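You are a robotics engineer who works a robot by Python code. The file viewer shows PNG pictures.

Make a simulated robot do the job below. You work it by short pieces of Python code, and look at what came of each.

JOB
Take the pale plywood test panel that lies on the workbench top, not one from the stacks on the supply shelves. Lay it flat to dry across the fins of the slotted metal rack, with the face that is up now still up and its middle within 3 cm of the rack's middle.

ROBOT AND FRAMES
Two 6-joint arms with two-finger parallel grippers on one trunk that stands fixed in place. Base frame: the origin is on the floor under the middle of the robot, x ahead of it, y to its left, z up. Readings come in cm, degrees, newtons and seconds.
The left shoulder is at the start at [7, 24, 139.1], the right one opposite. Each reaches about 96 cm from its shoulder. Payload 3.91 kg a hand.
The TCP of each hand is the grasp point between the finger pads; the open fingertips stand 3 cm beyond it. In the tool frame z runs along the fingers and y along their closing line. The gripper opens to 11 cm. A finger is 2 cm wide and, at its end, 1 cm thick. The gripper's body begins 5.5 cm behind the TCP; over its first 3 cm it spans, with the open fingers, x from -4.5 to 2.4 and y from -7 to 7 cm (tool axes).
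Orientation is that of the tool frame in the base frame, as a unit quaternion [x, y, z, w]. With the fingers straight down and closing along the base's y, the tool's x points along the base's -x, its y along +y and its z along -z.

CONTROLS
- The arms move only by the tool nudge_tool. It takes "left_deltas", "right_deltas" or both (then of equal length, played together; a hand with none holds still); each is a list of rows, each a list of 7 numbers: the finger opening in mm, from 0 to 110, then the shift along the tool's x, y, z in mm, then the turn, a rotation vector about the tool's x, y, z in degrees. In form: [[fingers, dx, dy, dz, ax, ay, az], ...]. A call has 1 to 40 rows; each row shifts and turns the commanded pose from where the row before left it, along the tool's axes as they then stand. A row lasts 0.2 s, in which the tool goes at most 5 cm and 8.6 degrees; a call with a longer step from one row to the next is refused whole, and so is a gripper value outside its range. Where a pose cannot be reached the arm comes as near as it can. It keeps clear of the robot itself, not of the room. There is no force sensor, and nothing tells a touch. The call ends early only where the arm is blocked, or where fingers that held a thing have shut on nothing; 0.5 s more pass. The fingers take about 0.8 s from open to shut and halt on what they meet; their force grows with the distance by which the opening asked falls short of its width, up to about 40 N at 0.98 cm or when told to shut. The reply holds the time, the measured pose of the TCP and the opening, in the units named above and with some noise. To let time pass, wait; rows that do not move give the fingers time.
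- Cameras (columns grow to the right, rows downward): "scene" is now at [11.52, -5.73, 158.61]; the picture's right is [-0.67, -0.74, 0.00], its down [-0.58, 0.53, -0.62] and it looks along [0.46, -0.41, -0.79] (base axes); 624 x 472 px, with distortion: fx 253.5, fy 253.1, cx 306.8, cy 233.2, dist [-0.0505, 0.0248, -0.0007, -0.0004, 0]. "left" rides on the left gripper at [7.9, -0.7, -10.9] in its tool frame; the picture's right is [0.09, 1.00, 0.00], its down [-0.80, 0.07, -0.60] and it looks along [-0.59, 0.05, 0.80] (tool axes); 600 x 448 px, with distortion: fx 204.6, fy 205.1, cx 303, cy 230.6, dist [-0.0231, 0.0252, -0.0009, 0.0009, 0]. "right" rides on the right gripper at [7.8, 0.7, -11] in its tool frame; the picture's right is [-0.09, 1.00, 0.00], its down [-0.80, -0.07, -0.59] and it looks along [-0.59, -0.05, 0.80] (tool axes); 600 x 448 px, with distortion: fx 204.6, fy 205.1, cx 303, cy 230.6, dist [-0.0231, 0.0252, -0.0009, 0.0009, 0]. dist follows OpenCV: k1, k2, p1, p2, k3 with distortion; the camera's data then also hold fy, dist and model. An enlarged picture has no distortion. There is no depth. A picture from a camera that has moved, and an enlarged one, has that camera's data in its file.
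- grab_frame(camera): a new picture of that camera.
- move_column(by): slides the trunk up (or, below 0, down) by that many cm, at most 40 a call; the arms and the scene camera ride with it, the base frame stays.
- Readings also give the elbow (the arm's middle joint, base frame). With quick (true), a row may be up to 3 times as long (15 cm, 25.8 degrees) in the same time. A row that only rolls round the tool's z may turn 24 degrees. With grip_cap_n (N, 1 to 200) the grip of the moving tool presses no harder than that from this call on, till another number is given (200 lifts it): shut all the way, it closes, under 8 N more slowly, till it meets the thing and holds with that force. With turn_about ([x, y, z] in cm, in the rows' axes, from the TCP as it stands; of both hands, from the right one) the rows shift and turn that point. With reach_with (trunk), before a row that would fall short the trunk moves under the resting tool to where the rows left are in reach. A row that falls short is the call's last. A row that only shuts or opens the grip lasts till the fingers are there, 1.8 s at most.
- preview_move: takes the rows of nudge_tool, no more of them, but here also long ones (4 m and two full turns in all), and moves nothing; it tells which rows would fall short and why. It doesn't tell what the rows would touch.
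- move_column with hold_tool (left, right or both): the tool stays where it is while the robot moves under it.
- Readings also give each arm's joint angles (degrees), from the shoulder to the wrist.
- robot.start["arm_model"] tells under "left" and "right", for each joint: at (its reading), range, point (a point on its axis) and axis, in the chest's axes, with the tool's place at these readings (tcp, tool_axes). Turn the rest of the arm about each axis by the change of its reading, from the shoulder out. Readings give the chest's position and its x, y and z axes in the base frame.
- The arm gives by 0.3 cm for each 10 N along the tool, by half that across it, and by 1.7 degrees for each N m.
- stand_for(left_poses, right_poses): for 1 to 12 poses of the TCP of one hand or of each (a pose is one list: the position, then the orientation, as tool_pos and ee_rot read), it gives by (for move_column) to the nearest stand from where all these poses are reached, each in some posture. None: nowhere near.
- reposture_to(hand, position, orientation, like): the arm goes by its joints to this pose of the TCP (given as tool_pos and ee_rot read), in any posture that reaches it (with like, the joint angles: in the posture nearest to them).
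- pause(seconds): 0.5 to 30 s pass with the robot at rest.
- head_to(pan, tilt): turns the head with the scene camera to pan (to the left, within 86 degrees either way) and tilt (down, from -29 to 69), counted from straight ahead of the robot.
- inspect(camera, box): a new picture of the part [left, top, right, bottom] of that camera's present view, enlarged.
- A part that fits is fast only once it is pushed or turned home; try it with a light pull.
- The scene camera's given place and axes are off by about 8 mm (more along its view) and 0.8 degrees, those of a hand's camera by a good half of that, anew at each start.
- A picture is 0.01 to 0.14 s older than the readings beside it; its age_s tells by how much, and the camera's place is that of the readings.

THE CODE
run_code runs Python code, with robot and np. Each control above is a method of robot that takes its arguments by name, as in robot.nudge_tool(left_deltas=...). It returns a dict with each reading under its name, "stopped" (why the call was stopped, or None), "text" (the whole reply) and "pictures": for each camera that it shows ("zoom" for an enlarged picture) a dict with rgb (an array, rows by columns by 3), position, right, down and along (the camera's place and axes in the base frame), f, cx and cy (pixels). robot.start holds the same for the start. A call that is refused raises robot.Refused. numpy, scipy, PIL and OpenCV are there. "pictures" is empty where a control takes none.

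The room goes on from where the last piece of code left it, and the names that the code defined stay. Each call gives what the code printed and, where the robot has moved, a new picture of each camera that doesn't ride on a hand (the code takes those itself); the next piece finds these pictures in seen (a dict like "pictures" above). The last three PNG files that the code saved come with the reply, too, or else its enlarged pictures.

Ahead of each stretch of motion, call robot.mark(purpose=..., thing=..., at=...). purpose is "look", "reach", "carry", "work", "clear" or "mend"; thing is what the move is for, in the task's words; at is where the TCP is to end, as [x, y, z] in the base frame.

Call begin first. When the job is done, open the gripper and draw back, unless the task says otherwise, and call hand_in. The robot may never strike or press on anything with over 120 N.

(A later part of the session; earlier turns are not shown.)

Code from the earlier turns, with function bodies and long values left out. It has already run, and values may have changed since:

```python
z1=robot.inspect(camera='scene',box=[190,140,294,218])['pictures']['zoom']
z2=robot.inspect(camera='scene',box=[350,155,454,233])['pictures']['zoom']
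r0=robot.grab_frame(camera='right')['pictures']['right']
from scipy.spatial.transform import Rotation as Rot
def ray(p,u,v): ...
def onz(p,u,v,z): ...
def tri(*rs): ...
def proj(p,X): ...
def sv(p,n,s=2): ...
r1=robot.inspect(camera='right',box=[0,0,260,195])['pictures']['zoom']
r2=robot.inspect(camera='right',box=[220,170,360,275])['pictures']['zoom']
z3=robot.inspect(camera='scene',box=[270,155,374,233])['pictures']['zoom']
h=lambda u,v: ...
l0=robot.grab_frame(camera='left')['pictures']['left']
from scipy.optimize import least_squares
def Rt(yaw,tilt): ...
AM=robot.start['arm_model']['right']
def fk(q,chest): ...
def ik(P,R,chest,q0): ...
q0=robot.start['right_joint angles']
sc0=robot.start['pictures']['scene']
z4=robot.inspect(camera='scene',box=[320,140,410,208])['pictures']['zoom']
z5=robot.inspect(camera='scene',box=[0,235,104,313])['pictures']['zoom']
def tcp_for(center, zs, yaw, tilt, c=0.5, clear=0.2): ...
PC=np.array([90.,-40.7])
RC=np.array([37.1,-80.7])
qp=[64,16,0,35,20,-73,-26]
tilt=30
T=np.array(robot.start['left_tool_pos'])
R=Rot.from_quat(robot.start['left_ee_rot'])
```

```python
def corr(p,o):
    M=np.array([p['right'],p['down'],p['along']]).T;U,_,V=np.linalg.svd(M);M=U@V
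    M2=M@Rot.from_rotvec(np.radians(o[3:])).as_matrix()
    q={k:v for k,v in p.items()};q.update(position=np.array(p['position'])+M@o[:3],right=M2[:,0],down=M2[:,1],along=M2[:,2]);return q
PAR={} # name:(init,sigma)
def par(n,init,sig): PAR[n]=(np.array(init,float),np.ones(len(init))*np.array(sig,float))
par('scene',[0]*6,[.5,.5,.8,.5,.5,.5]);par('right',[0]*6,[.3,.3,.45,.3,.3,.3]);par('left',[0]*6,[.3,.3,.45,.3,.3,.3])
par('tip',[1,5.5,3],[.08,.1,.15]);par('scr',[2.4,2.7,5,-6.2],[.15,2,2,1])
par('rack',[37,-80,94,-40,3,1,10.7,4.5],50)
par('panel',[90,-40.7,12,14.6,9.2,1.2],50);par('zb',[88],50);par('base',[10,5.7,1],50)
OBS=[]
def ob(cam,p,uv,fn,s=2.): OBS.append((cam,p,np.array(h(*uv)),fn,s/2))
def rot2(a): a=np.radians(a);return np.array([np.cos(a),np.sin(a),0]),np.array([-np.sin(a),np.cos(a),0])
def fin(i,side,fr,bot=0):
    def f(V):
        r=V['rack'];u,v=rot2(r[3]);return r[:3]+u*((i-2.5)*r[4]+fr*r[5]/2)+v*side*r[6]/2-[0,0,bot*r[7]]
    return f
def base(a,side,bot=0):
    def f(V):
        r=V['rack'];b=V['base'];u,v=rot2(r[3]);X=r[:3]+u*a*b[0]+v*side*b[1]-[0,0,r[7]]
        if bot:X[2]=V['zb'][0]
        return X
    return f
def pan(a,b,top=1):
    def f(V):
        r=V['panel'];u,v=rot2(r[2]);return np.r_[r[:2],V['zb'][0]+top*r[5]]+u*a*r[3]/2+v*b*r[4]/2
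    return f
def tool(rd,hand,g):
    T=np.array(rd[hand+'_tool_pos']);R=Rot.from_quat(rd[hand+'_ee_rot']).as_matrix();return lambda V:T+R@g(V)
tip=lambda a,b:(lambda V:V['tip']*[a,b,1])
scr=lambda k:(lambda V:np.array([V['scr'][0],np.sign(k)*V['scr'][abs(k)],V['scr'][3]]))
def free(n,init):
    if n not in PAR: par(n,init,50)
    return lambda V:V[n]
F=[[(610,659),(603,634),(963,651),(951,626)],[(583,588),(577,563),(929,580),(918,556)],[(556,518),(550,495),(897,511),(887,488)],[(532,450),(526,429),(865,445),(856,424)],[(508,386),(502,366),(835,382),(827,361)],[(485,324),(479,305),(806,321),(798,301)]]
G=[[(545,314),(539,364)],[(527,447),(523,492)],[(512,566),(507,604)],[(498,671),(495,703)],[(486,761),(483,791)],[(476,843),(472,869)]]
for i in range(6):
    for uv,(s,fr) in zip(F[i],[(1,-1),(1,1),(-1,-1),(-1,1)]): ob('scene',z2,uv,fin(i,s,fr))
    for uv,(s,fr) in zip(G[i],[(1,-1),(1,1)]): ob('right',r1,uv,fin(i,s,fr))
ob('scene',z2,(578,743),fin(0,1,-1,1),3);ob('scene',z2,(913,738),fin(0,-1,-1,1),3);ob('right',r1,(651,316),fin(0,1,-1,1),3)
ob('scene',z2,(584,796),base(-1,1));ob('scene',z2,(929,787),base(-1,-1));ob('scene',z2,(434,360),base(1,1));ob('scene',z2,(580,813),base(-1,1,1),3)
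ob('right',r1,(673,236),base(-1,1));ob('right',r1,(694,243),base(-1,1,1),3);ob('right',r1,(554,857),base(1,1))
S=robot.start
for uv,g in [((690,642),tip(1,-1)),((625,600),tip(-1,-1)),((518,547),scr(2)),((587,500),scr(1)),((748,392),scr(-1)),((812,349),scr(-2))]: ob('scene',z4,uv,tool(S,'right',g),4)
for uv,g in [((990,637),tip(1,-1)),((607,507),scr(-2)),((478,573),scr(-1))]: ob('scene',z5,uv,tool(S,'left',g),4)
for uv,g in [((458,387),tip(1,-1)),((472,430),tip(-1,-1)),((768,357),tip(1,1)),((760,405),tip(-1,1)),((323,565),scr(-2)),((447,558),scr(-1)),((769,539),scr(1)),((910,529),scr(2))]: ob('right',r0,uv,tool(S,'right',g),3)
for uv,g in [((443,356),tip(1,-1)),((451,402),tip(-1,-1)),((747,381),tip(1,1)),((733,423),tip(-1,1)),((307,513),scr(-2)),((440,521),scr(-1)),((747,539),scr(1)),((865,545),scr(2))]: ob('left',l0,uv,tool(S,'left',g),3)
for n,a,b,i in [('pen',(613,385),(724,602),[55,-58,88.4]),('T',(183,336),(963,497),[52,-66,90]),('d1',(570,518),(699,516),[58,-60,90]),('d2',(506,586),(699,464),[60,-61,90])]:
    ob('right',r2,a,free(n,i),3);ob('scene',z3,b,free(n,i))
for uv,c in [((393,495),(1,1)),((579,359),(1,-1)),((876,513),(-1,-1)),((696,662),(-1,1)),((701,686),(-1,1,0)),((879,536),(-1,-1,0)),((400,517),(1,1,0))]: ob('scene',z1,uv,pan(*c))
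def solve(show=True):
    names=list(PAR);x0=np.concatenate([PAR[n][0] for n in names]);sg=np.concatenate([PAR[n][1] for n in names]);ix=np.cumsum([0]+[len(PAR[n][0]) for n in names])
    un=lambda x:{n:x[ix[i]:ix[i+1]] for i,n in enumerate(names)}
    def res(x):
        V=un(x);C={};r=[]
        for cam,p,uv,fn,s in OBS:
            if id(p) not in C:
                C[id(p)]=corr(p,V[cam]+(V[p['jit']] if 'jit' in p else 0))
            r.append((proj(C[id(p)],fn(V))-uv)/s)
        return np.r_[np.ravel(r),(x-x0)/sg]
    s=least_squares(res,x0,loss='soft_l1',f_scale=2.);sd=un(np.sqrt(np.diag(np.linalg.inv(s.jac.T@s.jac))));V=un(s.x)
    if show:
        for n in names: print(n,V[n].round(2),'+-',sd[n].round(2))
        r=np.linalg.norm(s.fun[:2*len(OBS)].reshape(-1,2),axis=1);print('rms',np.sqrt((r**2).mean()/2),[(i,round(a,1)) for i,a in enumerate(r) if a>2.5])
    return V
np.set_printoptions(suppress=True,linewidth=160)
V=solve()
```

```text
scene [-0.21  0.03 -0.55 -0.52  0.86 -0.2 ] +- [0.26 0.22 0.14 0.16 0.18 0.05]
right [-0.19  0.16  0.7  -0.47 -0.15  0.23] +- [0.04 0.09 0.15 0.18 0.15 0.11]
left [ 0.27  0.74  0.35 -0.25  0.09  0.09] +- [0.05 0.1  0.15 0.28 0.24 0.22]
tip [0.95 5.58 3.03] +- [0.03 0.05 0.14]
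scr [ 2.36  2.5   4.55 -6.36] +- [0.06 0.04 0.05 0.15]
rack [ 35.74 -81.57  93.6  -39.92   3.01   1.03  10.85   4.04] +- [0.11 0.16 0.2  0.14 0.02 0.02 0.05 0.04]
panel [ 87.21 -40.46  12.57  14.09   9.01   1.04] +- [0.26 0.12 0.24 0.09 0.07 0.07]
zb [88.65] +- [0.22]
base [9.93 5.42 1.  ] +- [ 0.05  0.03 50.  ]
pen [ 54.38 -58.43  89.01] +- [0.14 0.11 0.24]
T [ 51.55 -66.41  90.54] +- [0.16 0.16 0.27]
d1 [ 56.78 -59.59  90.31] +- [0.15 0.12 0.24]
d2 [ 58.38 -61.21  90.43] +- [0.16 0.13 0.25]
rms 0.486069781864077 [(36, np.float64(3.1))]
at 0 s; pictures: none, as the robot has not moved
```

```python
PC=V['panel'][:2];RC=V['rack'][:2];ZB=V['zb'][0];ZR=V['rack'][2]
CH=lambda by:np.array([.36,-.29,138.95+by])
for tilt in (12,15,20,25):
  for by in (-12,-16,-20,-25):
    q,e=ik(tcp_for(PC,ZB,12.6,tilt,.5),Rt(12.6,tilt),CH(by),qp);print('pick',tilt,by,q.round(0),round(e,2))
FL=Rot.from_euler('z',180,degrees=True)
for tilt in (15,20,25):
 for yaw,fl in ((-40,0),(50,0),(140,0),(140,1)):
  for by in ((0,5) if yaw<0 else (-16,-8,0)):
    out=[]
    for dz in (0,3):
      q,e=ik(tcp_for(RC,ZR+dz,yaw,tilt,.5),Rt(yaw,tilt)*(FL if fl else Rot.identity()),CH(by),[20,60,0,60,60,-80,-yaw+180*fl]);out+=[q.round(0),round(e,2)]
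    print(tilt,yaw,fl,by,*out)
```

```text
pick 12 -12 [ 74.  13.   0.   6.   9. -68. -27.] 2.07
pick 12 -16 [ 77.  13.   0.   6.   8. -72. -26.] 1.42
pick 12 -20 [ 80.  13.   0.   6.   7. -75. -26.] 0.96
pick 12 -25 [ 84.  13.   0.   6.   7. -79. -26.] 0.63
pick 15 -12 [ 74.  13.   0.   6.  11. -66. -28.] 1.28
pick 15 -16 [ 77.  13.   0.   6.  10. -70. -27.] 0.62
pick 15 -20 [ 80.  13.   0.   6.   9. -73. -27.] 0.14
pick 15 -25 [ 80.  13.   0.  15.   9. -82. -26.] 0.0
pick 20 -12 [ 73.  14.   0.   7.  14. -63. -29.] 0.0
pick 20 -16 [ 69.  14.   0.  22.  14. -74. -27.] 0.0
pick 20 -20 [ 69.  14.   0.  28.  14. -80. -25.] 0.0
pick 20 -25 [ 72.  14.   0.  31.  13. -85. -25.] 0.0
pick 25 -12 [ 62.  14.   0.  28.  18. -69. -27.] 0.0
pick 25 -16 [ 63.  15.   0.  34.  18. -74. -26.] 0.0
pick 25 -20 [ 64.  15.   0.  37.  17. -79. -25.] 0.0
pick 25 -25 [ 67.  15.   0.  40.  17. -85. -24.] 0.0
15 -40 0 0 [-44.  90.   0.  71. 101. -36.  20.] 1.36 [-40.  90.   0.  70. 100. -41.  18.] 3.07
15 -40 0 5 [-27.  75.   0.  69.  81. -45.  20.] 0.0 [-47.  90.   0.  72. 101. -32.  21.] 0.12
15 50 0 -16 [-17.  90.   0.  52. 116. -80. -92.] 3.41 [-11.  90.   0.  52. 112. -86. -91.] 3.87
15 50 0 -8 [-32.  90.   0.  56. 126. -66. -96.] 1.2 [-27.  90.   0.  55. 123. -71. -95.] 2.19
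15 50 0 0 [-12.  73.   0.  52. 100. -71. -93.] 0.0 [-20.  80.   0.  56. 109. -68. -93.] 0.0
15 140 0 -16 [  11.   77.    0.   57.   75. -107. -172.] 0.23 [  13.   78.    0.   57.   75. -110. -172.] 0.06
15 140 0 -8 [   7.   72.    0.   55.   72. -100. -172.] 1.12 [   8.   74.    0.   56.   74. -103. -172.] 0.71
15 140 0 0 [   7.   65.    0.   52.   67.  -94. -172.] 2.56 [   7.   68.    0.   53.   69.  -96. -172.] 1.96
15 140 1 -16 [  12.   76.    0.   56.   74. -108.    7.] 0.0 [  14.   78.    0.   57.   75. -110.    8.] 0.0
15 140 1 -8 [  13.   69.    0.   51.   67. -103.    4.] 0.0 [  12.   72.    0.   53.   70. -105.    5.] 0.0
15 140 1 0 [ 18.  62.   0.  41.  57. -97.  -2.] 0.0 [ 16.  65.   0.  45.  61. -99.   0.] 0.0
20 -40 0 0 [-46.  90.   0.  73.  96. -29.  25.] 2.33 [-42.  90.   0.  71.  96. -35.  23.] 4.16
20 -40 0 5 [-35.  78.   0.  72.  80. -35.  26.] 0.0 [-49.  90.   0.  74.  95. -26.  27.] 1.01
20 50 0 -16 [-19.  90.   0.  49. 123. -81. -97.] 3.22 [-13.  90.   0.  49. 119. -86. -95.] 3.71
20 50 0 -8 [ -34.   90.    0.   54.  134.  -66. -101.] 0.93 [ -29.   90.    0.   52.  130.  -72. -100.] 1.95
20 50 0 0 [-10.  72.   0.  49. 104. -73. -98.] 0.0 [-18.  78.   0.  52. 113. -70. -97.] 0.0
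20 140 0 -16 [  16.   74.    0.   55.   70. -113. -172.] 1.45 [  17.   76.    0.   56.   72. -115. -172.] 1.33
20 140 0 -8 [  12.   70.    0.   53.   68. -106. -172.] 2.32 [  13.   72.    0.   54.   69. -108. -172.] 1.92
20 140 0 0 [  10.   64.    0.   50.   64.  -99. -172.] 3.77 [  10.   66.    0.   51.   66. -102. -172.] 3.16
20 140 1 -16 [  21.   72.    0.   51.   64. -115.    3.] 0.5 [  18.   76.    0.   54.   71. -115.    6.] 1.16
20 140 1 -8 [  23.   65.    0.   43.   56. -110.   -1.] 0.0 [  23.   68.    0.   46.   58. -112.    0.] 0.0
20 140 1 0 [  28.   59.    0.   31.   47. -101.   -8.] 0.0 [  25.   61.    0.   37.   51. -105.   -5.] 0.0
25 -40 0 0 [-48.  90.   0.  74.  87. -23.  34.] 3.12 [-44.  90.   0.  73.  90. -28.  30.] 5.09
25 -40 0 5 [-43.  82.   0.  75.  76. -25.  37.] 0.0 [-51.  90.   0.  75.  85. -20.  37.] 1.71
25 50 0 -16 [ -21.   90.    0.   47.  131.  -81. -101.] 2.91 [-15.  90.   0.  46. 126. -86. -99.] 3.44
25 50 0 -8 [ -37.   90.    0.   51.  142.  -68. -107.] 0.53 [ -31.   90.    0.   49.  138.  -73. -105.] 1.58
25 50 0 0 [  -7.   71.    0.   44.  107.  -76. -103.] 0.0 [ -14.   76.    0.   48.  116.  -74. -101.] 0.0
25 140 0 -16 [  15.   74.    0.   54.   71. -115. -172.] 2.9 [  13.   78.    0.   56.   76. -115. -172.] 3.18
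25 140 0 -8 [  15.   68.    0.   51.   65. -111. -172.] 3.55 [  16.   70.    0.   52.   66. -114. -172.] 3.14
25 140 0 0 [  13.   63.    0.   48.   61. -104. -172.] 5.0 [  14.   65.    0.   50.   63. -106. -172.] 4.4
25 140 1 -16 [  17.   73.    0.   52.   68. -115.    4.] 2.67 [  13.   78.    0.   56.   75. -115.    7.] 3.17
25 140 1 -8 [  33.   62.    0.   34.   44. -114.   -8.] 0.0 [  30.   65.    0.   40.   50. -115.   -4.] 1.13
25 140 1 0 [  45.   56.    0.   12.   30. -100.  -16.] 0.0 [  37.   58.    0.   25.   38. -107.  -12.] 0.0
at 0 s; pictures: none, as the robot has not moved
```

```python
from scipy.spatial.transform import Slerp
TILT=20
def pose(rd): return np.array(rd['right_tool_pos'],float),Rot.from_quat(rd['right_ee_rot'])
def rows_from(P0,R0,poses,g):
    rows=[];P,R=P0,R0
    gs=np.ones(len(poses))*g
    for (P1,R1),gi in zip(poses,gs):
        rows.append([float(gi),*(R.inv().apply(P1-P)*10).tolist(),*np.degrees((R.inv()*R1).as_rotvec()).tolist()]);P,R=P1,R1
    return rows
ease=lambda n:(1-np.cos(np.pi*np.arange(1,n+1)/n))/2
def line(P0,R0,P1,R1,n):
    sl=Slerp([0,1],Rot.concatenate([R0,R1]));return [(P0+(P1-P0)*s,sl(min(s,1))) for s in ease(n)]
Pg=tcp_for(PC,ZB,12.6,TILT,.5);Rg=Rt(12.6,TILT);print(Pg)
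print(robot.stand_for(right_poses=[[*Pg,*Rg.as_quat()]])['text'])
for dz in (0,1,2,3):
    print(dz,robot.stand_for(right_poses=[[*tcp_for(RC,ZR+dz,-40,TILT,.5),*Rt(-40,TILT).as_quat()]])['text'])
P0,R0=pose(S)
pa=line(P0,R0,np.r_[Pg[:2],113.],Rg,18);rowsA=rows_from(P0,R0,pa,110)
q=np.array(q0)-[0,2,0,0,0,0,0]
for P,R in pa:
    q,e=ik(P,R,CH(0),q);print(P.round(1),q.round(0),round(e,2),fk(q,CH(0))[2][3].round(0))
print(robot.preview_move(right_deltas=rowsA)['text'])
```

```text
[ 86.25558218 -40.67573863  92.01287729]
by: None
0 by: -60.0
1 by: -60.0
2 by: -50.0
3 by: -50.0
[ 42.6 -54.9 109. ] [ -8.  78.   0. 109.  77. -86.  18.] 0.0 [  8. -64. 131.]
[ 43.6 -54.6 109.1] [ -3.  73.   0. 108.  73. -92.  17.] 0.0 [  8. -63. 127.]
[ 45.2 -54.  109.2] [  3.  66.   0. 106.  68. -99.  14.] 0.0 [ 10. -62. 123.]
[ 47.4 -53.3 109.5] [   9.   60.    0.  104.   62. -104.   11.] 0.0 [ 12. -59. 119.]
[ 50.1 -52.4 109.7] [  15.   53.    0.  102.   56. -109.    8.] 0.0 [ 15. -57. 116.]
[ 53.3 -51.4 110. ] [  21.   47.    0.   98.   50. -112.    4.] 0.0 [ 19. -54. 114.]
[ 56.7 -50.3 110.3] [  27.   41.    0.   94.   43. -113.   -1.] 0.0 [ 23. -51. 112.]
[ 60.4 -49.1 110.6] [  32.   36.    0.   89.   37. -113.   -5.] 0.0 [ 26. -48. 112.]
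[ 64.3 -47.8 111. ] [  37.   31.    0.   84.   32. -112.   -9.] 0.0 [ 30. -45. 112.]
[ 68.1 -46.6 111.3] [  41.   27.    0.   78.   27. -109.  -12.] 0.0 [ 33. -43. 113.]
[ 71.8 -45.4 111.7] [  46.   24.    0.   71.   23. -106.  -15.] 0.0 [ 35. -41. 115.]
[ 75.3 -44.3 112. ] [  50.   21.    0.   64.   20. -102.  -18.] 0.0 [ 38. -39. 116.]
[ 78.4 -43.2 112.3] [ 55.  19.   0.  57.  18. -97. -20.] 0.0 [ 40. -37. 118.]
[ 81.1 -42.4 112.5] [ 59.  17.   0.  49.  16. -93. -21.] 0.0 [ 42. -36. 121.]
[ 83.3 -41.6 112.7] [ 63.  16.   0.  42.  15. -89. -23.] 0.0 [ 43. -35. 123.]
[ 84.9 -41.1 112.9] [ 66.  15.   0.  35.  14. -85. -24.] 0.0 [ 44. -35. 125.]
[ 85.9 -40.8 113. ] [ 69.  14.   0.  31.  14. -82. -25.] 0.0 [ 45. -34. 127.]
[ 86.3 -40.7 113. ] [ 70.  14.   0.  29.  13. -81. -25.] 0.0 [ 45. -34. 127.]
every row is in reach
at 0 s; pictures: scene
```

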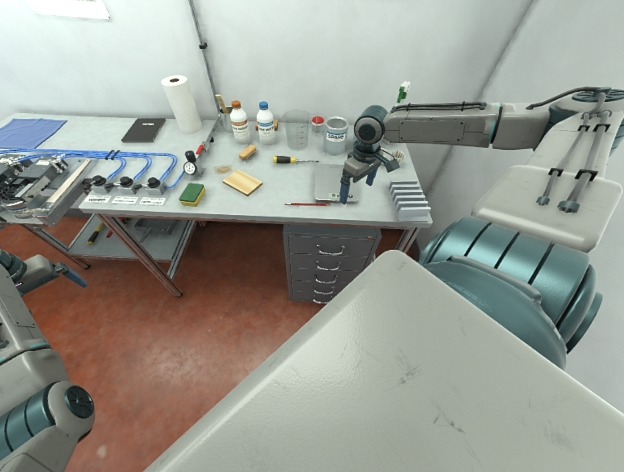

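```python
def bez(C,s):
    C=[np.array(c,float) for c in C]
    while len(C)>1: C=[a+(b-a)*s for a,b in zip(C[:-1],C[1:])]
    return C[0]
def curve(C,R0,R1,n,rot_end=1.):
    ss=np.linspace(0,1,400);X=np.array([bez(C,s) for s in ss]);L=np.r_[0,np.cumsum(np.linalg.norm(np.diff(X,axis=0),axis=1))]
    sl=Slerp([0,1],Rot.concatenate([R0,R1]))
    return [(bez(C,np.interp(e*L[-1],L,ss)),sl(min(e/rot_end,1))) for e in ease(n)]
Rp=Rt(-40,TILT)
for off,hv in ((0,1.5),(0.6,1.5),(0.6,2.),(0.6,2.5)):
    Pp=tcp_for(RC+[off,0],ZR,-40,TILT,.5)
    Pl=Pg+[0,0,22]
    pc=curve([Pl,Pp+[20,14,8],Pp+[0,0,hv]],Rg,Rp,26)+line(Pp+[0,0,hv],Rp,Pp,Rp,3)
    pe=[pa[5],pa[11],pa[-1]]+[(P-[0,0,5],R) for P,R in pc]
    print(off,hv,robot.preview_move(right_deltas=rows_from(P0,R0,pe,110))['text'])
    if (off,hv)==(0.6,1.5):
        q=qp
        for P,R in pc:
            q,e=ik(P,R,CH(5),q);print(P.round(1),q.round(0),round(e,2),fk(q,CH(5))[2][3].round(0))
```

```text
0 1.5 right hand would fall short: row 27, 28, 29 (row 27: the arm can't take that pose from this posture; short by 1.4 cm and 1.0 degrees; another posture of the arm reaches the last pose; with reach_with the robot looks for a place from which the rows are in reach)
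0.6 1.5 every row is in reach
[ 86.1 -40.8 114. ] [ 68.  14.   0.  25.  14. -76. -26.] 0.0 [ 45. -34. 131.]
[ 85.5 -41.3 113.8] [ 66.  15.   0.  29.  14. -78. -25.] 0.0 [ 44. -34. 130.]
[ 84.7 -42.  113.5] [ 64.  15.   0.  33.  15. -80. -24.] 0.0 [ 43. -35. 128.]
[ 83.4 -43.1 113.2] [ 61.  17.   0.  38.  16. -82. -23.] 0.0 [ 42. -36. 127.]
[ 81.9 -44.4 112.7] [ 57.  18.   0.  44.  17. -84. -21.] 0.0 [ 41. -37. 125.]
[ 80.  -46.  112.2] [ 54.  20.   0.  49.  19. -85. -19.] 0.0 [ 39. -38. 123.]
[ 77.9 -47.8 111.5] [ 50.  22.   0.  54.  20. -87. -16.] 0.0 [ 37. -40. 121.]
[ 75.6 -49.7 110.8] [ 46.  25.   0.  59.  23. -88. -14.] 0.0 [ 35. -41. 120.]
[ 73.  -51.9 110.1] [ 42.  28.   0.  64.  25. -88. -11.] 0.0 [ 33. -43. 119.]
[ 70.2 -54.2 109.2] [ 38.  32.   0.  68.  29. -88.  -7.] 0.0 [ 30. -46. 118.]
[ 67.3 -56.5 108.4] [ 33.  35.   0.  71.  32. -87.  -4.] 0.0 [ 27. -48. 117.]
[ 64.4 -59.  107.5] [ 28.  40.   0.  74.  36. -86.   0.] 0.0 [ 24. -50. 117.]
[ 61.3 -61.4 106.5] [ 23.  44.   0.  76.  40. -83.   4.] 0.0 [ 20. -53. 118.]
[ 58.3 -63.9 105.6] [ 17.  49.   0.  78.  44. -80.   8.] 0.0 [ 17. -55. 119.]
[ 55.3 -66.2 104.7] [ 11.  53.   0.  79.  48. -75.  12.] 0.0 [ 14. -57. 121.]
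[ 52.3 -68.5 103.8] [  5.  58.   0.  80.  53. -71.  15.] 0.0 [ 11. -59. 123.]
[ 49.5 -70.7 102.9] [ -1.  62.   0.  80.  57. -65.  18.] 0.0 [  9. -60. 125.]
[ 46.8 -72.7 102.1] [ -8.  67.   0.  79.  61. -60.  21.] 0.0 [  7. -62. 128.]
[ 44.4 -74.6 101.3] [-14.  70.   0.  79.  65. -54.  24.] 0.0 [  6. -63. 130.]
[ 42.2 -76.2 100.6] [-20.  74.   0.  78.  69. -49.  26.] 0.0 [  5. -63. 133.]
[ 40.2 -77.6 100. ] [-26.  77.   0.  77.  73. -44.  27.] 0.0 [  5. -64. 135.]
[ 38.6 -78.8  99.4] [-31.  79.   0.  76.  77. -40.  28.] 0.0 [  5. -64. 136.]
[ 37.3 -79.7  99. ] [-35.  81.   0.  75.  80. -36.  28.] 0.0 [  5. -65. 138.]
[ 36.4 -80.4  98.7] [-38.  82.   0.  74.  83. -34.  28.] 0.0 [  5. -65. 139.]
[ 35.8 -80.8  98.5] [-39.  83.   0.  74.  84. -32.  28.] 0.0 [  5. -65. 139.]
[ 35.6 -80.9  98.5] [-40.  83.   0.  74.  85. -32.  28.] 0.0 [  5. -65. 139.]
[ 35.6 -80.9  98.1] [-37.  81.   0.  73.  83. -34.  27.] 0.0 [  5. -65. 138.]
[ 35.6 -80.9  97.3] [-34.  78.   0.  72.  80. -36.  26.] 0.0 [  4. -64. 136.]
[ 35.6 -80.9  97. ] [-32.  77.   0.  72.  78. -37.  26.] 0.0 [  4. -64. 135.]
0.6 2.0 right hand would fall short: row 27, 28, 29 (row 27: the arm can't take that pose from this posture; short by 1.2 cm and 1.0 degrees; another posture of the arm reaches the last pose; with reach_with the robot looks for a place from which the rows are in reach)
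0.6 2.5 right hand would fall short: row 26, 27, 28, 29, 30 (row 26: the arm can't take that pose from this posture; short by 1.3 cm and 1.0 degrees; another posture of the arm reaches the last pose; with reach_with the robot looks for a place from which the rows are in reach)
at 0 s; pictures: scene
```

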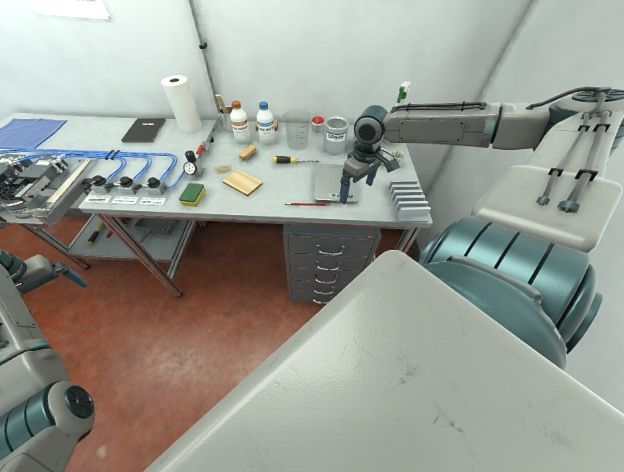

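```python
Pg=tcp_for(PC,ZB,12.6,TILT,.3)
Ph=np.r_[Pg[:2],113.]
pa=[(a[0],b[1]) for a,b in zip(line(P0,R0,Ph,Rg,18),line(P0,R0,Ph,Rg,15)+[(Ph,Rg)]*3)]
rowsA=rows_from(P0,R0,pa,110)
t=robot.preview_move(right_deltas=rowsA)['text'];print(t)
if 'every row' in t:
    robot.mark(purpose='reach',thing='plywood test panel',at=Pg.round(1).tolist())
    rA=robot.nudge_tool(right_deltas=rowsA);print(rA['text'])
    hA=robot.grab_frame(camera='right')['pictures']['right'];sv(hA,'hA.png')
    def zoom_on(cam,p,pts,m=15):
        uv=np.array([proj(corr(p,V[cam]),X) for X in pts]);H,W=p['rgb'].shape[:2]
        c=(uv.min(0)+uv.max(0))/2;w=max(np.ptp(uv[:,0])+2*m,(np.ptp(uv[:,1])+2*m)*W/H,W/6);w=min(w,W);hh=w*H/W
        l=np.clip(c[0]-w/2,0,W-w);t=np.clip(c[1]-hh/2,0,H-hh)
        return robot.inspect(camera=cam,box=[int(l),int(t),int(l+w),int(t+hh)])['pictures']['zoom']
    pcs=lambda:[pan(a,b)(V) for a,b in((1,1),(1,-1),(-1,-1),(-1,1))]
    hAz=zoom_on('right',hA,pcs());sv(hAz,'hAz.png')
    print([(proj(corr(hAz,V['right']),X)*2+.5).round(0) for X in pcs()])
```

```text
every row is in reach
time: 4.8
left_tool_pos: [72.45, 24.01, 100.55]
left_ee_rot: [0.0, 1.0, 0.001, -0.001]
left_finger_gap: 11.02
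left_joint angles: [44.2, 0.0, 0.0, 63.0, 0.0, -107.1, 0.0]
left_elbow: [37.09, 23.82, 111.17]
right_tool_pos: [86.36, -40.46, 113.27]
right_ee_rot: [-0.108, 0.979, 0.019, 0.172]
right_finger_gap: 11.0
right_joint angles: [68.1, 14.3, 0.0, 33.2, 13.7, -83.5, -24.5]
right_elbow: [44.58, -34.28, 126.22]
right joints allow a turn about the tool's z of: [190.0, -140.0]
trunk travel left (down, up): [-88.6, 5.4]
chest position: [0.63, -0.17, 139.05]
chest axes: [[1.0, 0.0, -0.0043], [0.0, 1.0, 0.0006], [0.0043, -0.0006, 1.0]]
head pan, tilt: [-42.2, 51.8]
[array([805., 637.]), array([521., 665.]), array([382.,  16.]), array([826., -45.])]
at 5 s; pictures: scene, hA.png, hAz.png
```

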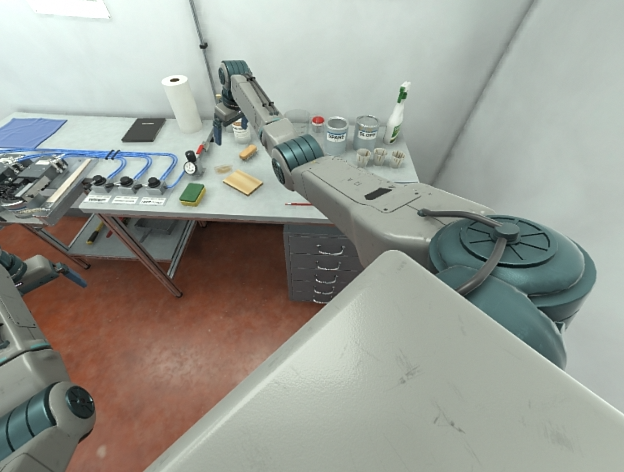

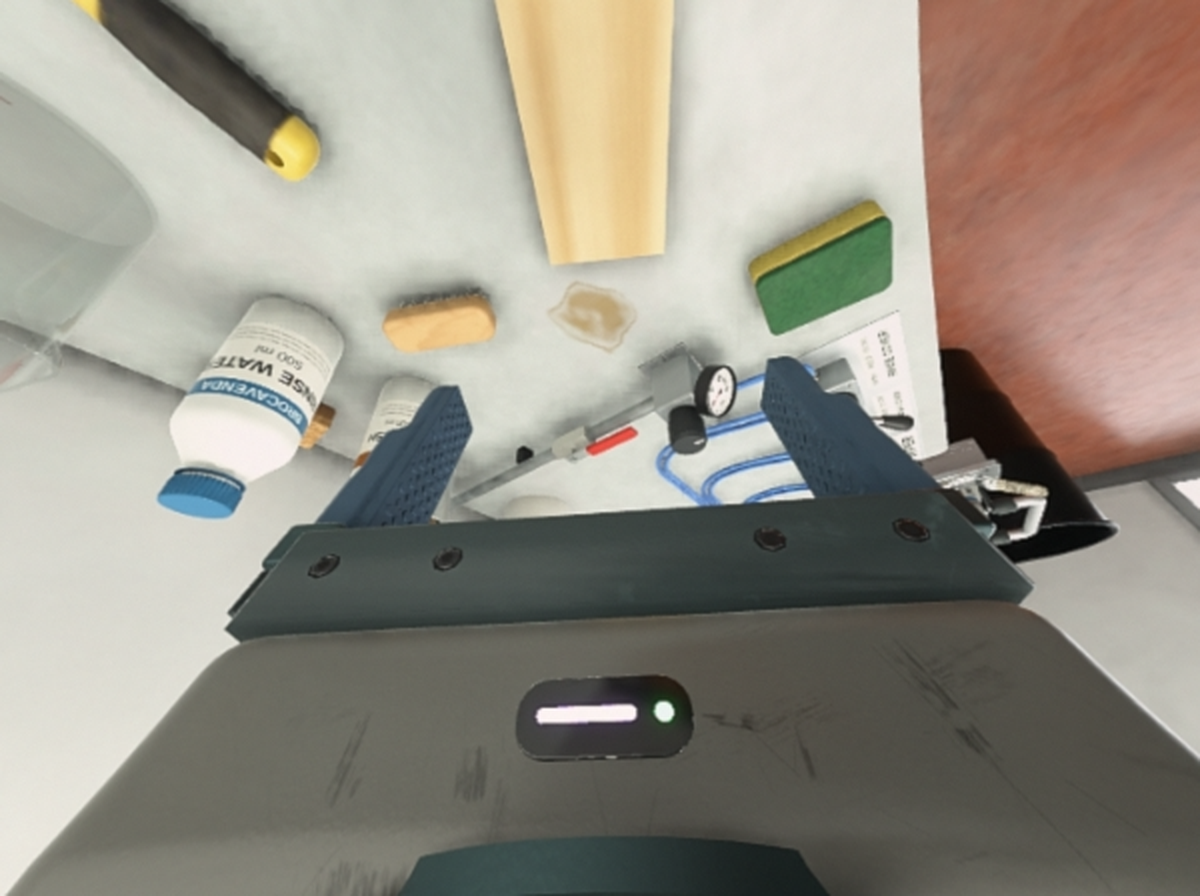

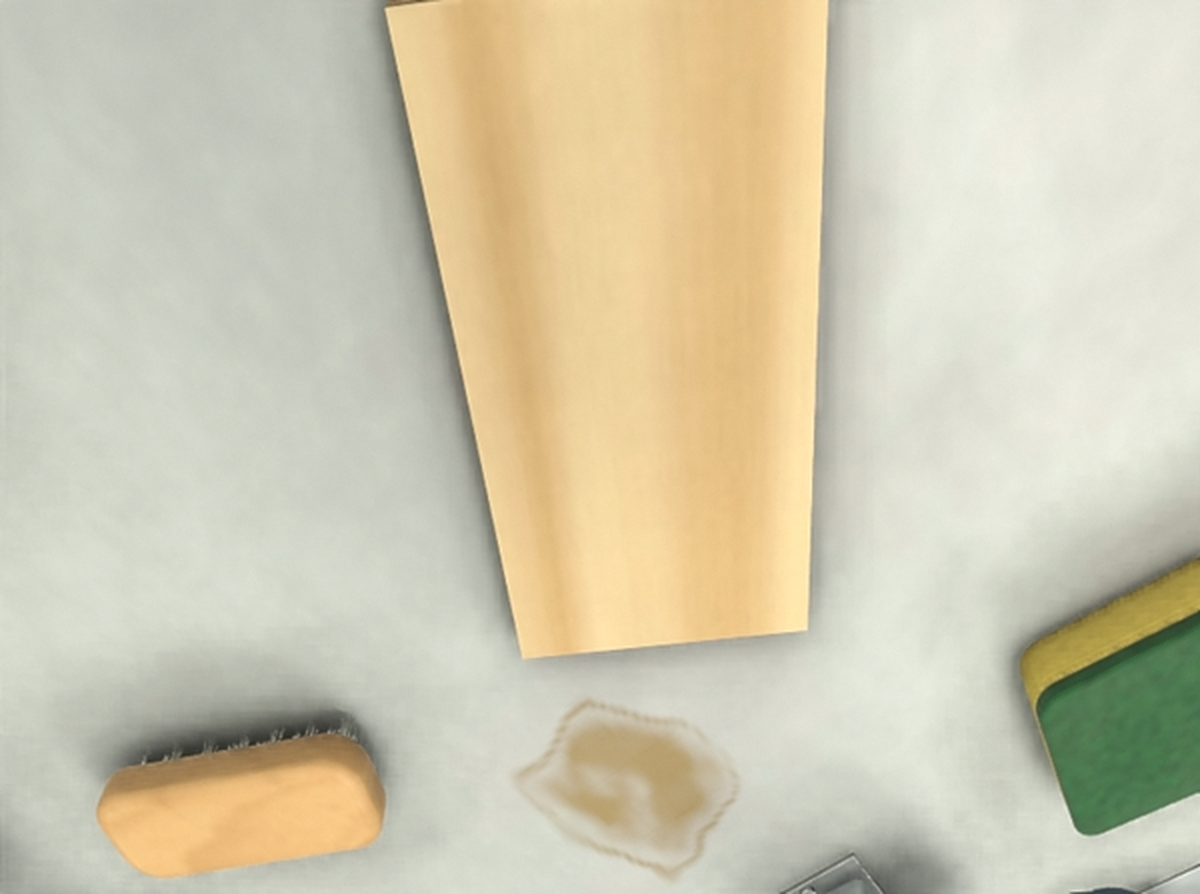

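```python
robot.mark(purpose='reach',thing='plywood test panel',at=Pg.round(1).tolist())
rB=robot.move_column(by=-17);print(rB['text'])
hB=robot.grab_frame(camera='right')['pictures']['right'];sv(hB,'hB.png')
hBz=zoom_on('right',hB,pcs());sv(hBz,'hBz.png')
print([(proj(corr(hBz,V['right']),X)*2+.5).round(0) for X in pcs()])
sB=robot.grab_frame(camera='scene')['pictures']['scene']
sBz=zoom_on('scene',sB,pcs());sv(sBz,'sBz.png')
print([(proj(corr(sBz,V['scene']),X)*2+.5).round(0) for X in pcs()])
```

```text
time: 7.5
left_tool_pos: [72.29, 23.87, 83.52]
left_ee_rot: [0.0, 1.0, 0.001, 0.0]
left_finger_gap: 11.02
left_joint angles: [44.3, 0.0, 0.0, 63.0, -0.1, -107.1, 0.0]
left_elbow: [37.08, 24.08, 94.29]
right_tool_pos: [86.09, -40.49, 96.36]
right_ee_rot: [-0.108, 0.979, 0.019, 0.172]
right_finger_gap: 11.0
right_joint angles: [68.0, 14.4, 0.0, 33.5, 13.7, -83.7, -24.4]
right_elbow: [44.62, -34.16, 109.03]
trunk travel left (down, up): [-71.6, 22.4]
chest position: [0.57, -0.05, 121.93]
chest axes: [[1.0, 0.0, -0.0038], [0.0, 1.0, 0.0005], [0.0038, -0.0005, 1.0]]
head pan, tilt: [-42.2, 51.8]
[array([857., 797.]), array([495., 825.]), array([238., 161.]), array([965.,  74.])]
[array([365., 463.]), array([583., 331.]), array([918., 483.]), array([706., 631.])]
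at 7 s; pictures: scene, hB.png, hBz.png, sBz.png
```

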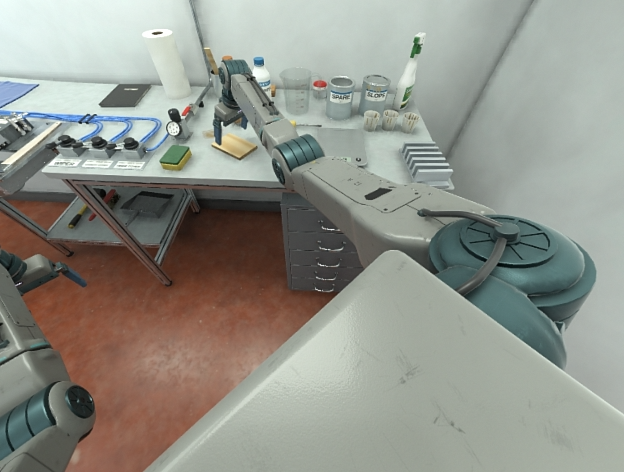

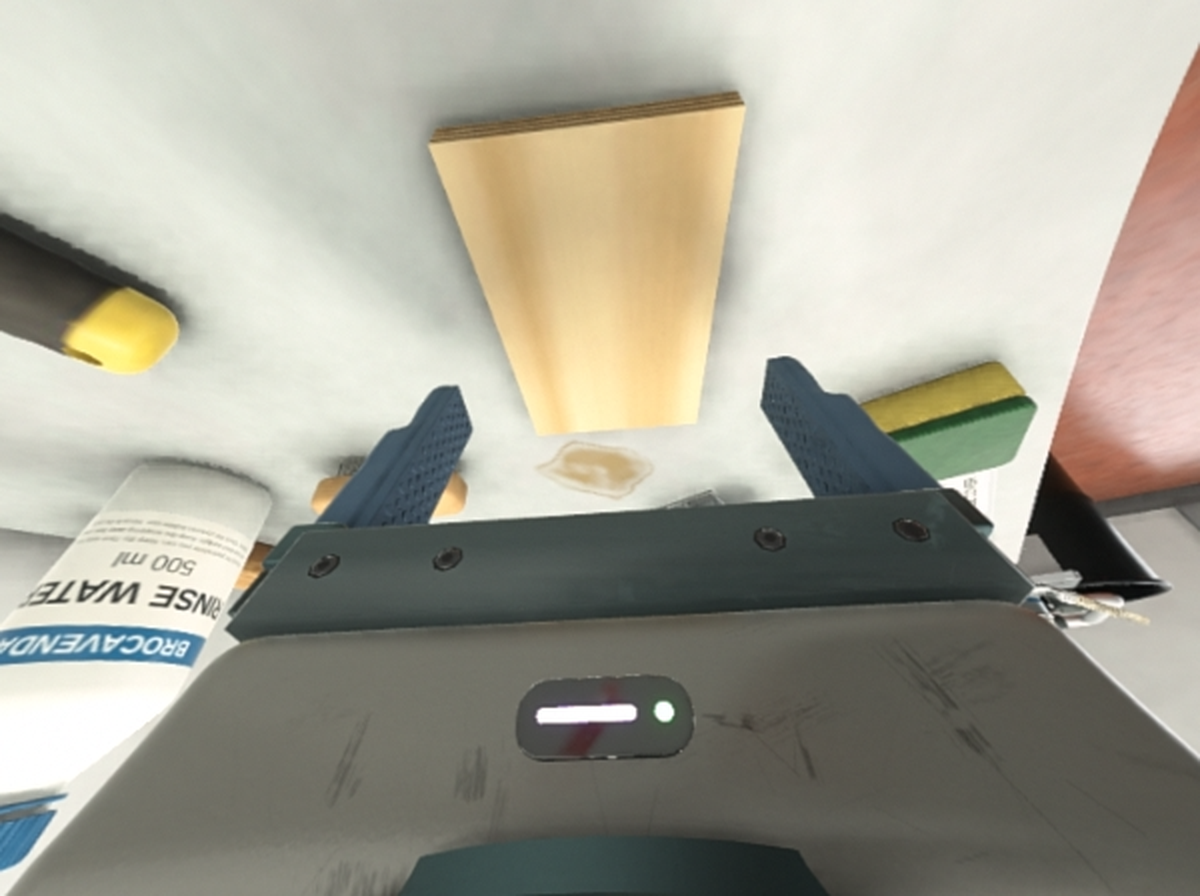

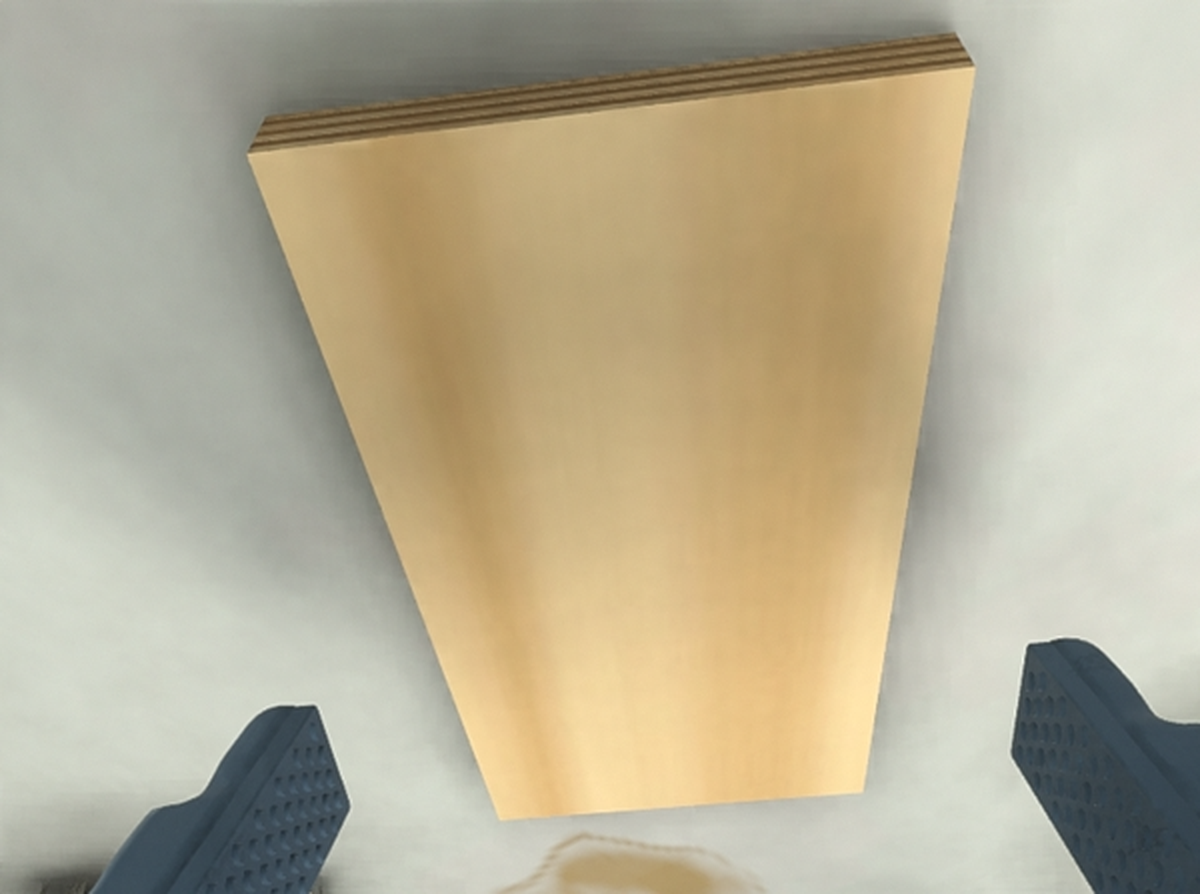

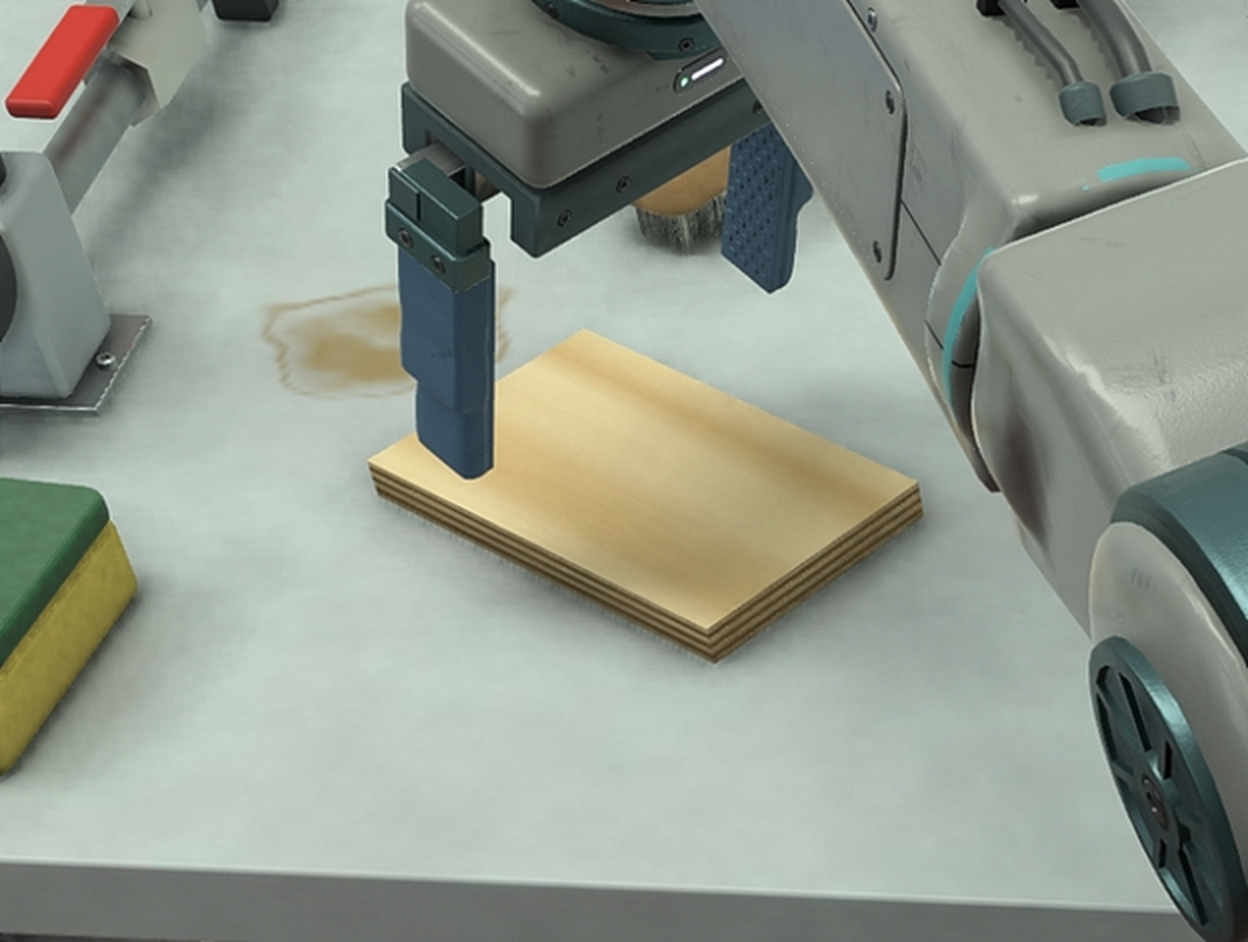

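```python
g=[robot.grab_frame(camera='right') for _ in range(3)]
print(g[0]['text'],[x['pictures']['right']['position'] for x in g],hB['position'],hBz['position'])
def jit(p,n): p['jit']=n;par(n,[0]*6,[.08,.08,.08,.06,.06,.06])
jit(hAz,'jA');jit(hBz,'jB');jit(sBz,'jsB')
for uv,c in [((807,630),(1,1)),((523,659),(1,-1)),((386,8),(-1,-1))]: ob('right',hAz,uv,pan(*c))
for uv,c in [((863,792),(1,1)),((500,821),(1,-1)),((248,154),(-1,-1)),((975,66),(-1,1)),((266,117),(-1,-1,0)),((956,32),(-1,1,0))]: ob('right',hBz,uv,pan(*c))
for uv,c in [((368,461),(1,1)),((586,328),(1,-1)),((919,481),(-1,-1)),((708,629),(-1,1)),((715,663),(-1,1,0)),((922,514),(-1,-1,0)),((378,494),(1,1,0))]: ob('scene',sBz,uv,pan(*c))
par('jt',[0,0,0],.1)
for uv,gg in [((770,293),tip(1,-1)),((722,255),tip(-1,-1)),((565,217),scr(2)),((624,184),scr(1))]: ob('scene',sBz,uv,tool(rB,'right',lambda V,gg=gg:gg(V)+V['jt']),3)
V=solve()
rcs=lambda:[fin(i,s,fr)(V) for i,s,fr in((0,1,-1),(0,-1,-1),(5,-1,1),(5,1,1))]
sBr=zoom_on('scene',sB,rcs());sv(sBr,'sBr.png')
print([(proj(corr(sBr,V['scene']),X)*2+.5).round(0) for X in rcs()])
Rm=Rot.from_quat(rB['right_ee_rot']);print('tcp from cam',hB['position']-Rm.apply([7.8,.7,-11]), r0['position']-R0.apply([7.8,.7,-11]),hA['position']-Rm.apply([7.8,.7,-11]),Ph)
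```

```text
taken [array([ 75.12, -42.19, 104.12]), array([ 75.12, -42.19, 104.12]), array([ 75.12, -42.19, 104.12])] [ 75.12 -42.19 104.12] [ 75.12 -42.19 104.12]
scene [-0.29 -0.13 -0.55 -0.65  0.91 -0.23] +- [0.22 0.16 0.13 0.09 0.14 0.04]
right [-0.2   0.17  0.71 -0.37 -0.12  0.26] +- [0.03 0.09 0.13 0.12 0.13 0.1 ]
left [ 0.27  0.75  0.37 -0.21  0.1   0.1 ] +- [0.05 0.09 0.14 0.27 0.24 0.22]
tip [0.95 5.57 3.05] +- [0.03 0.05 0.12]
scr [ 2.34  2.5   4.55 -6.35] +- [0.05 0.03 0.04 0.13]
rack [ 35.71 -81.57  93.55 -39.86   3.01   1.03  10.86   4.05] +- [0.09 0.12 0.17 0.12 0.01 0.02 0.04 0.04]
panel [ 87.06 -40.39  12.63  14.     8.97   1.12] +- [0.12 0.05 0.13 0.05 0.03 0.03]
zb [88.58] +- [0.16]
base [9.92 5.42 1.  ] +- [ 0.05  0.03 50.  ]
pen [ 54.35 -58.42  88.95] +- [0.13 0.1  0.22]
T [ 51.53 -66.4   90.47] +- [0.15 0.15 0.25]
d1 [ 56.76 -59.57  90.24] +- [0.14 0.11 0.22]
d2 [ 58.36 -61.19  90.37] +- [0.15 0.12 0.22]
jA [-0.    0.04  0.01 -0.01  0.   -0.  ] +- [0.06 0.07 0.06 0.06 0.06 0.06]
jB [-0.03  0.03 -0.04 -0.01 -0.01  0.  ] +- [0.05 0.05 0.06 0.06 0.06 0.06]
jsB [-0.02  0.01  0.   -0.01 -0.02 -0.01] +- [0.07 0.07 0.08 0.04 0.04 0.06]
jt [ 0.02 -0.02 -0.  ] +- [0.07 0.07 0.08]
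rms 0.4725232594653835 [(36, np.float64(3.1))]
[array([509., 660.]), array([916., 654.]), array([697., 302.]), array([335., 306.])]
tcp from cam [ 86.08836478 -40.45695425  96.43745313] [ 42.33798442 -54.97       109.02442202] [ 86.25836478 -40.51695425 113.27745313] [ 86.45076554 -40.63210998 113.        ]
at 7 s; pictures: sBr.png
```

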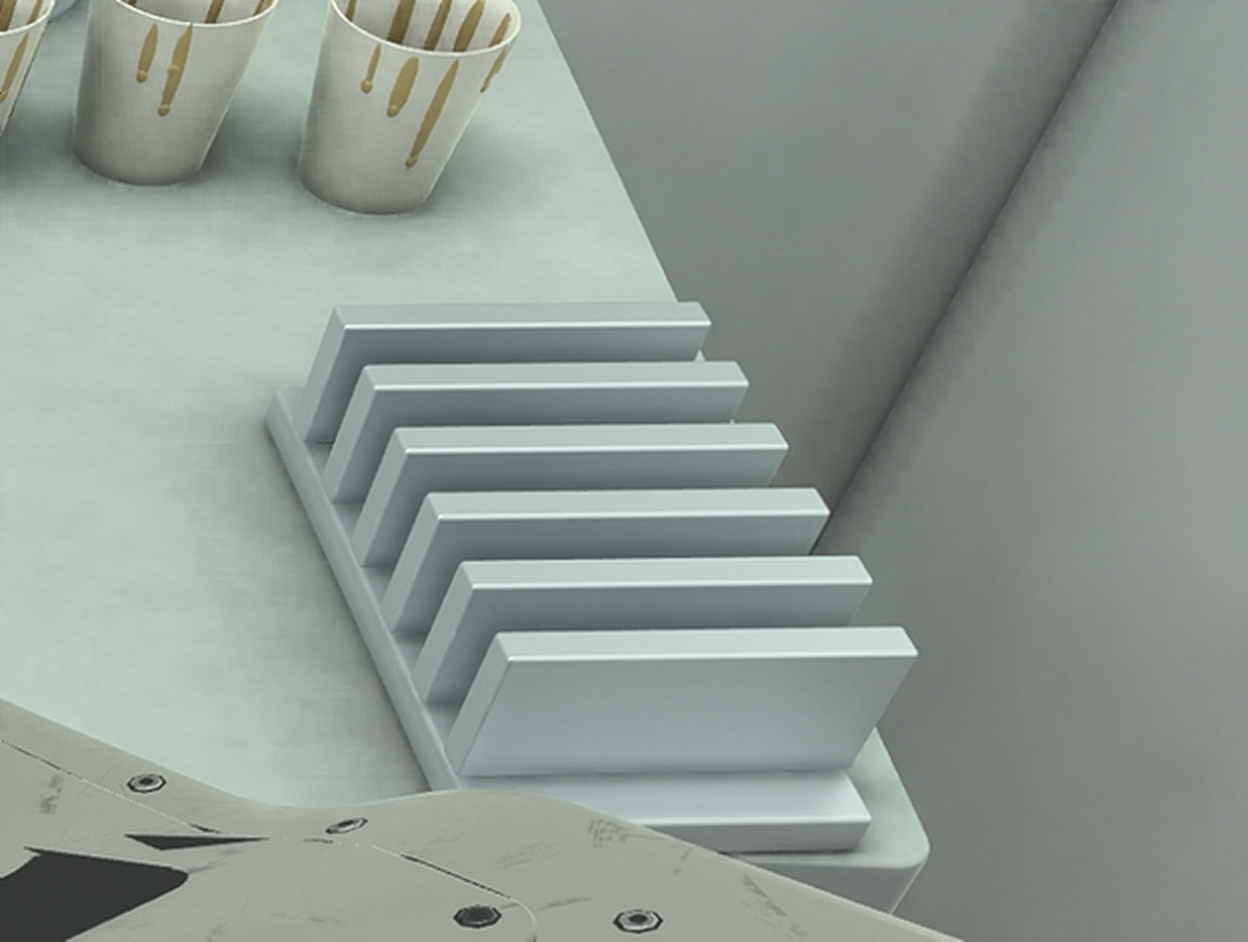

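```python
PC=V['panel'][:2];RC=V['rack'][:2];ZB=V['zb'][0];ZR=V['rack'][2]
Pg=tcp_for(PC,ZB,12.6,TILT,.15,.2)
P1,R1=pose(rB)
rows=rows_from(P1,R1,line(P1,R1,Pg,R1,6),110)
t=robot.preview_move(right_deltas=rows)['text'];print(t,Pg)
if 'every row' in t:
    robot.mark(purpose='reach',thing='plywood test panel',at=Pg.round(1).tolist())
    rC=robot.nudge_tool(right_deltas=rows);print(rC['text'])
    hC=robot.grab_frame(camera='right')['pictures']['right']
    hCz=zoom_on('right',hC,pcs());sv(hCz,'hCz.png')
    print([(proj(corr(hCz,V['right']),X)*2+.5).round(0) for X in pcs()])
    sC=robot.grab_frame(camera='scene')['pictures']['scene']
    sCz=zoom_on('scene',sC,pcs());sv(sCz,'sCz.png')
```

```text
every row is in reach [ 86.44282019 -40.52398199  91.9454683 ]
time: 9.2
left_tool_pos: [72.44, 23.78, 83.5]
left_ee_rot: [0.0, 1.0, 0.001, -0.001]
left_finger_gap: 11.02
left_joint angles: [44.3, 0.0, 0.0, 62.9, -0.1, -107.1, 0.0]
left_elbow: [37.08, 24.08, 94.29]
right_tool_pos: [86.71, -40.6, 91.96]
right_ee_rot: [-0.108, 0.979, 0.02, 0.172]
right_finger_gap: 11.0
right_joint angles: [68.4, 14.0, 0.0, 25.6, 13.8, -76.4, -26.0]
right_elbow: [44.7, -33.97, 109.04]
right joints allow a turn about the tool's z of: [190.0, -140.0]
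trunk travel left (down, up): [-71.6, 22.4]
chest position: [0.5, 0.02, 122.06]
chest axes: [[1.0, 0.0, -0.0043], [0.0, 1.0, 0.0005], [0.0043, -0.0005, 1.0]]
head pan, tilt: [-42.2, 51.8]
[array([860., 803.]), array([466., 831.]), array([140., 177.]), array([1064.,   73.])]
at 9 s; pictures: scene, hCz.png, sCz.png
```

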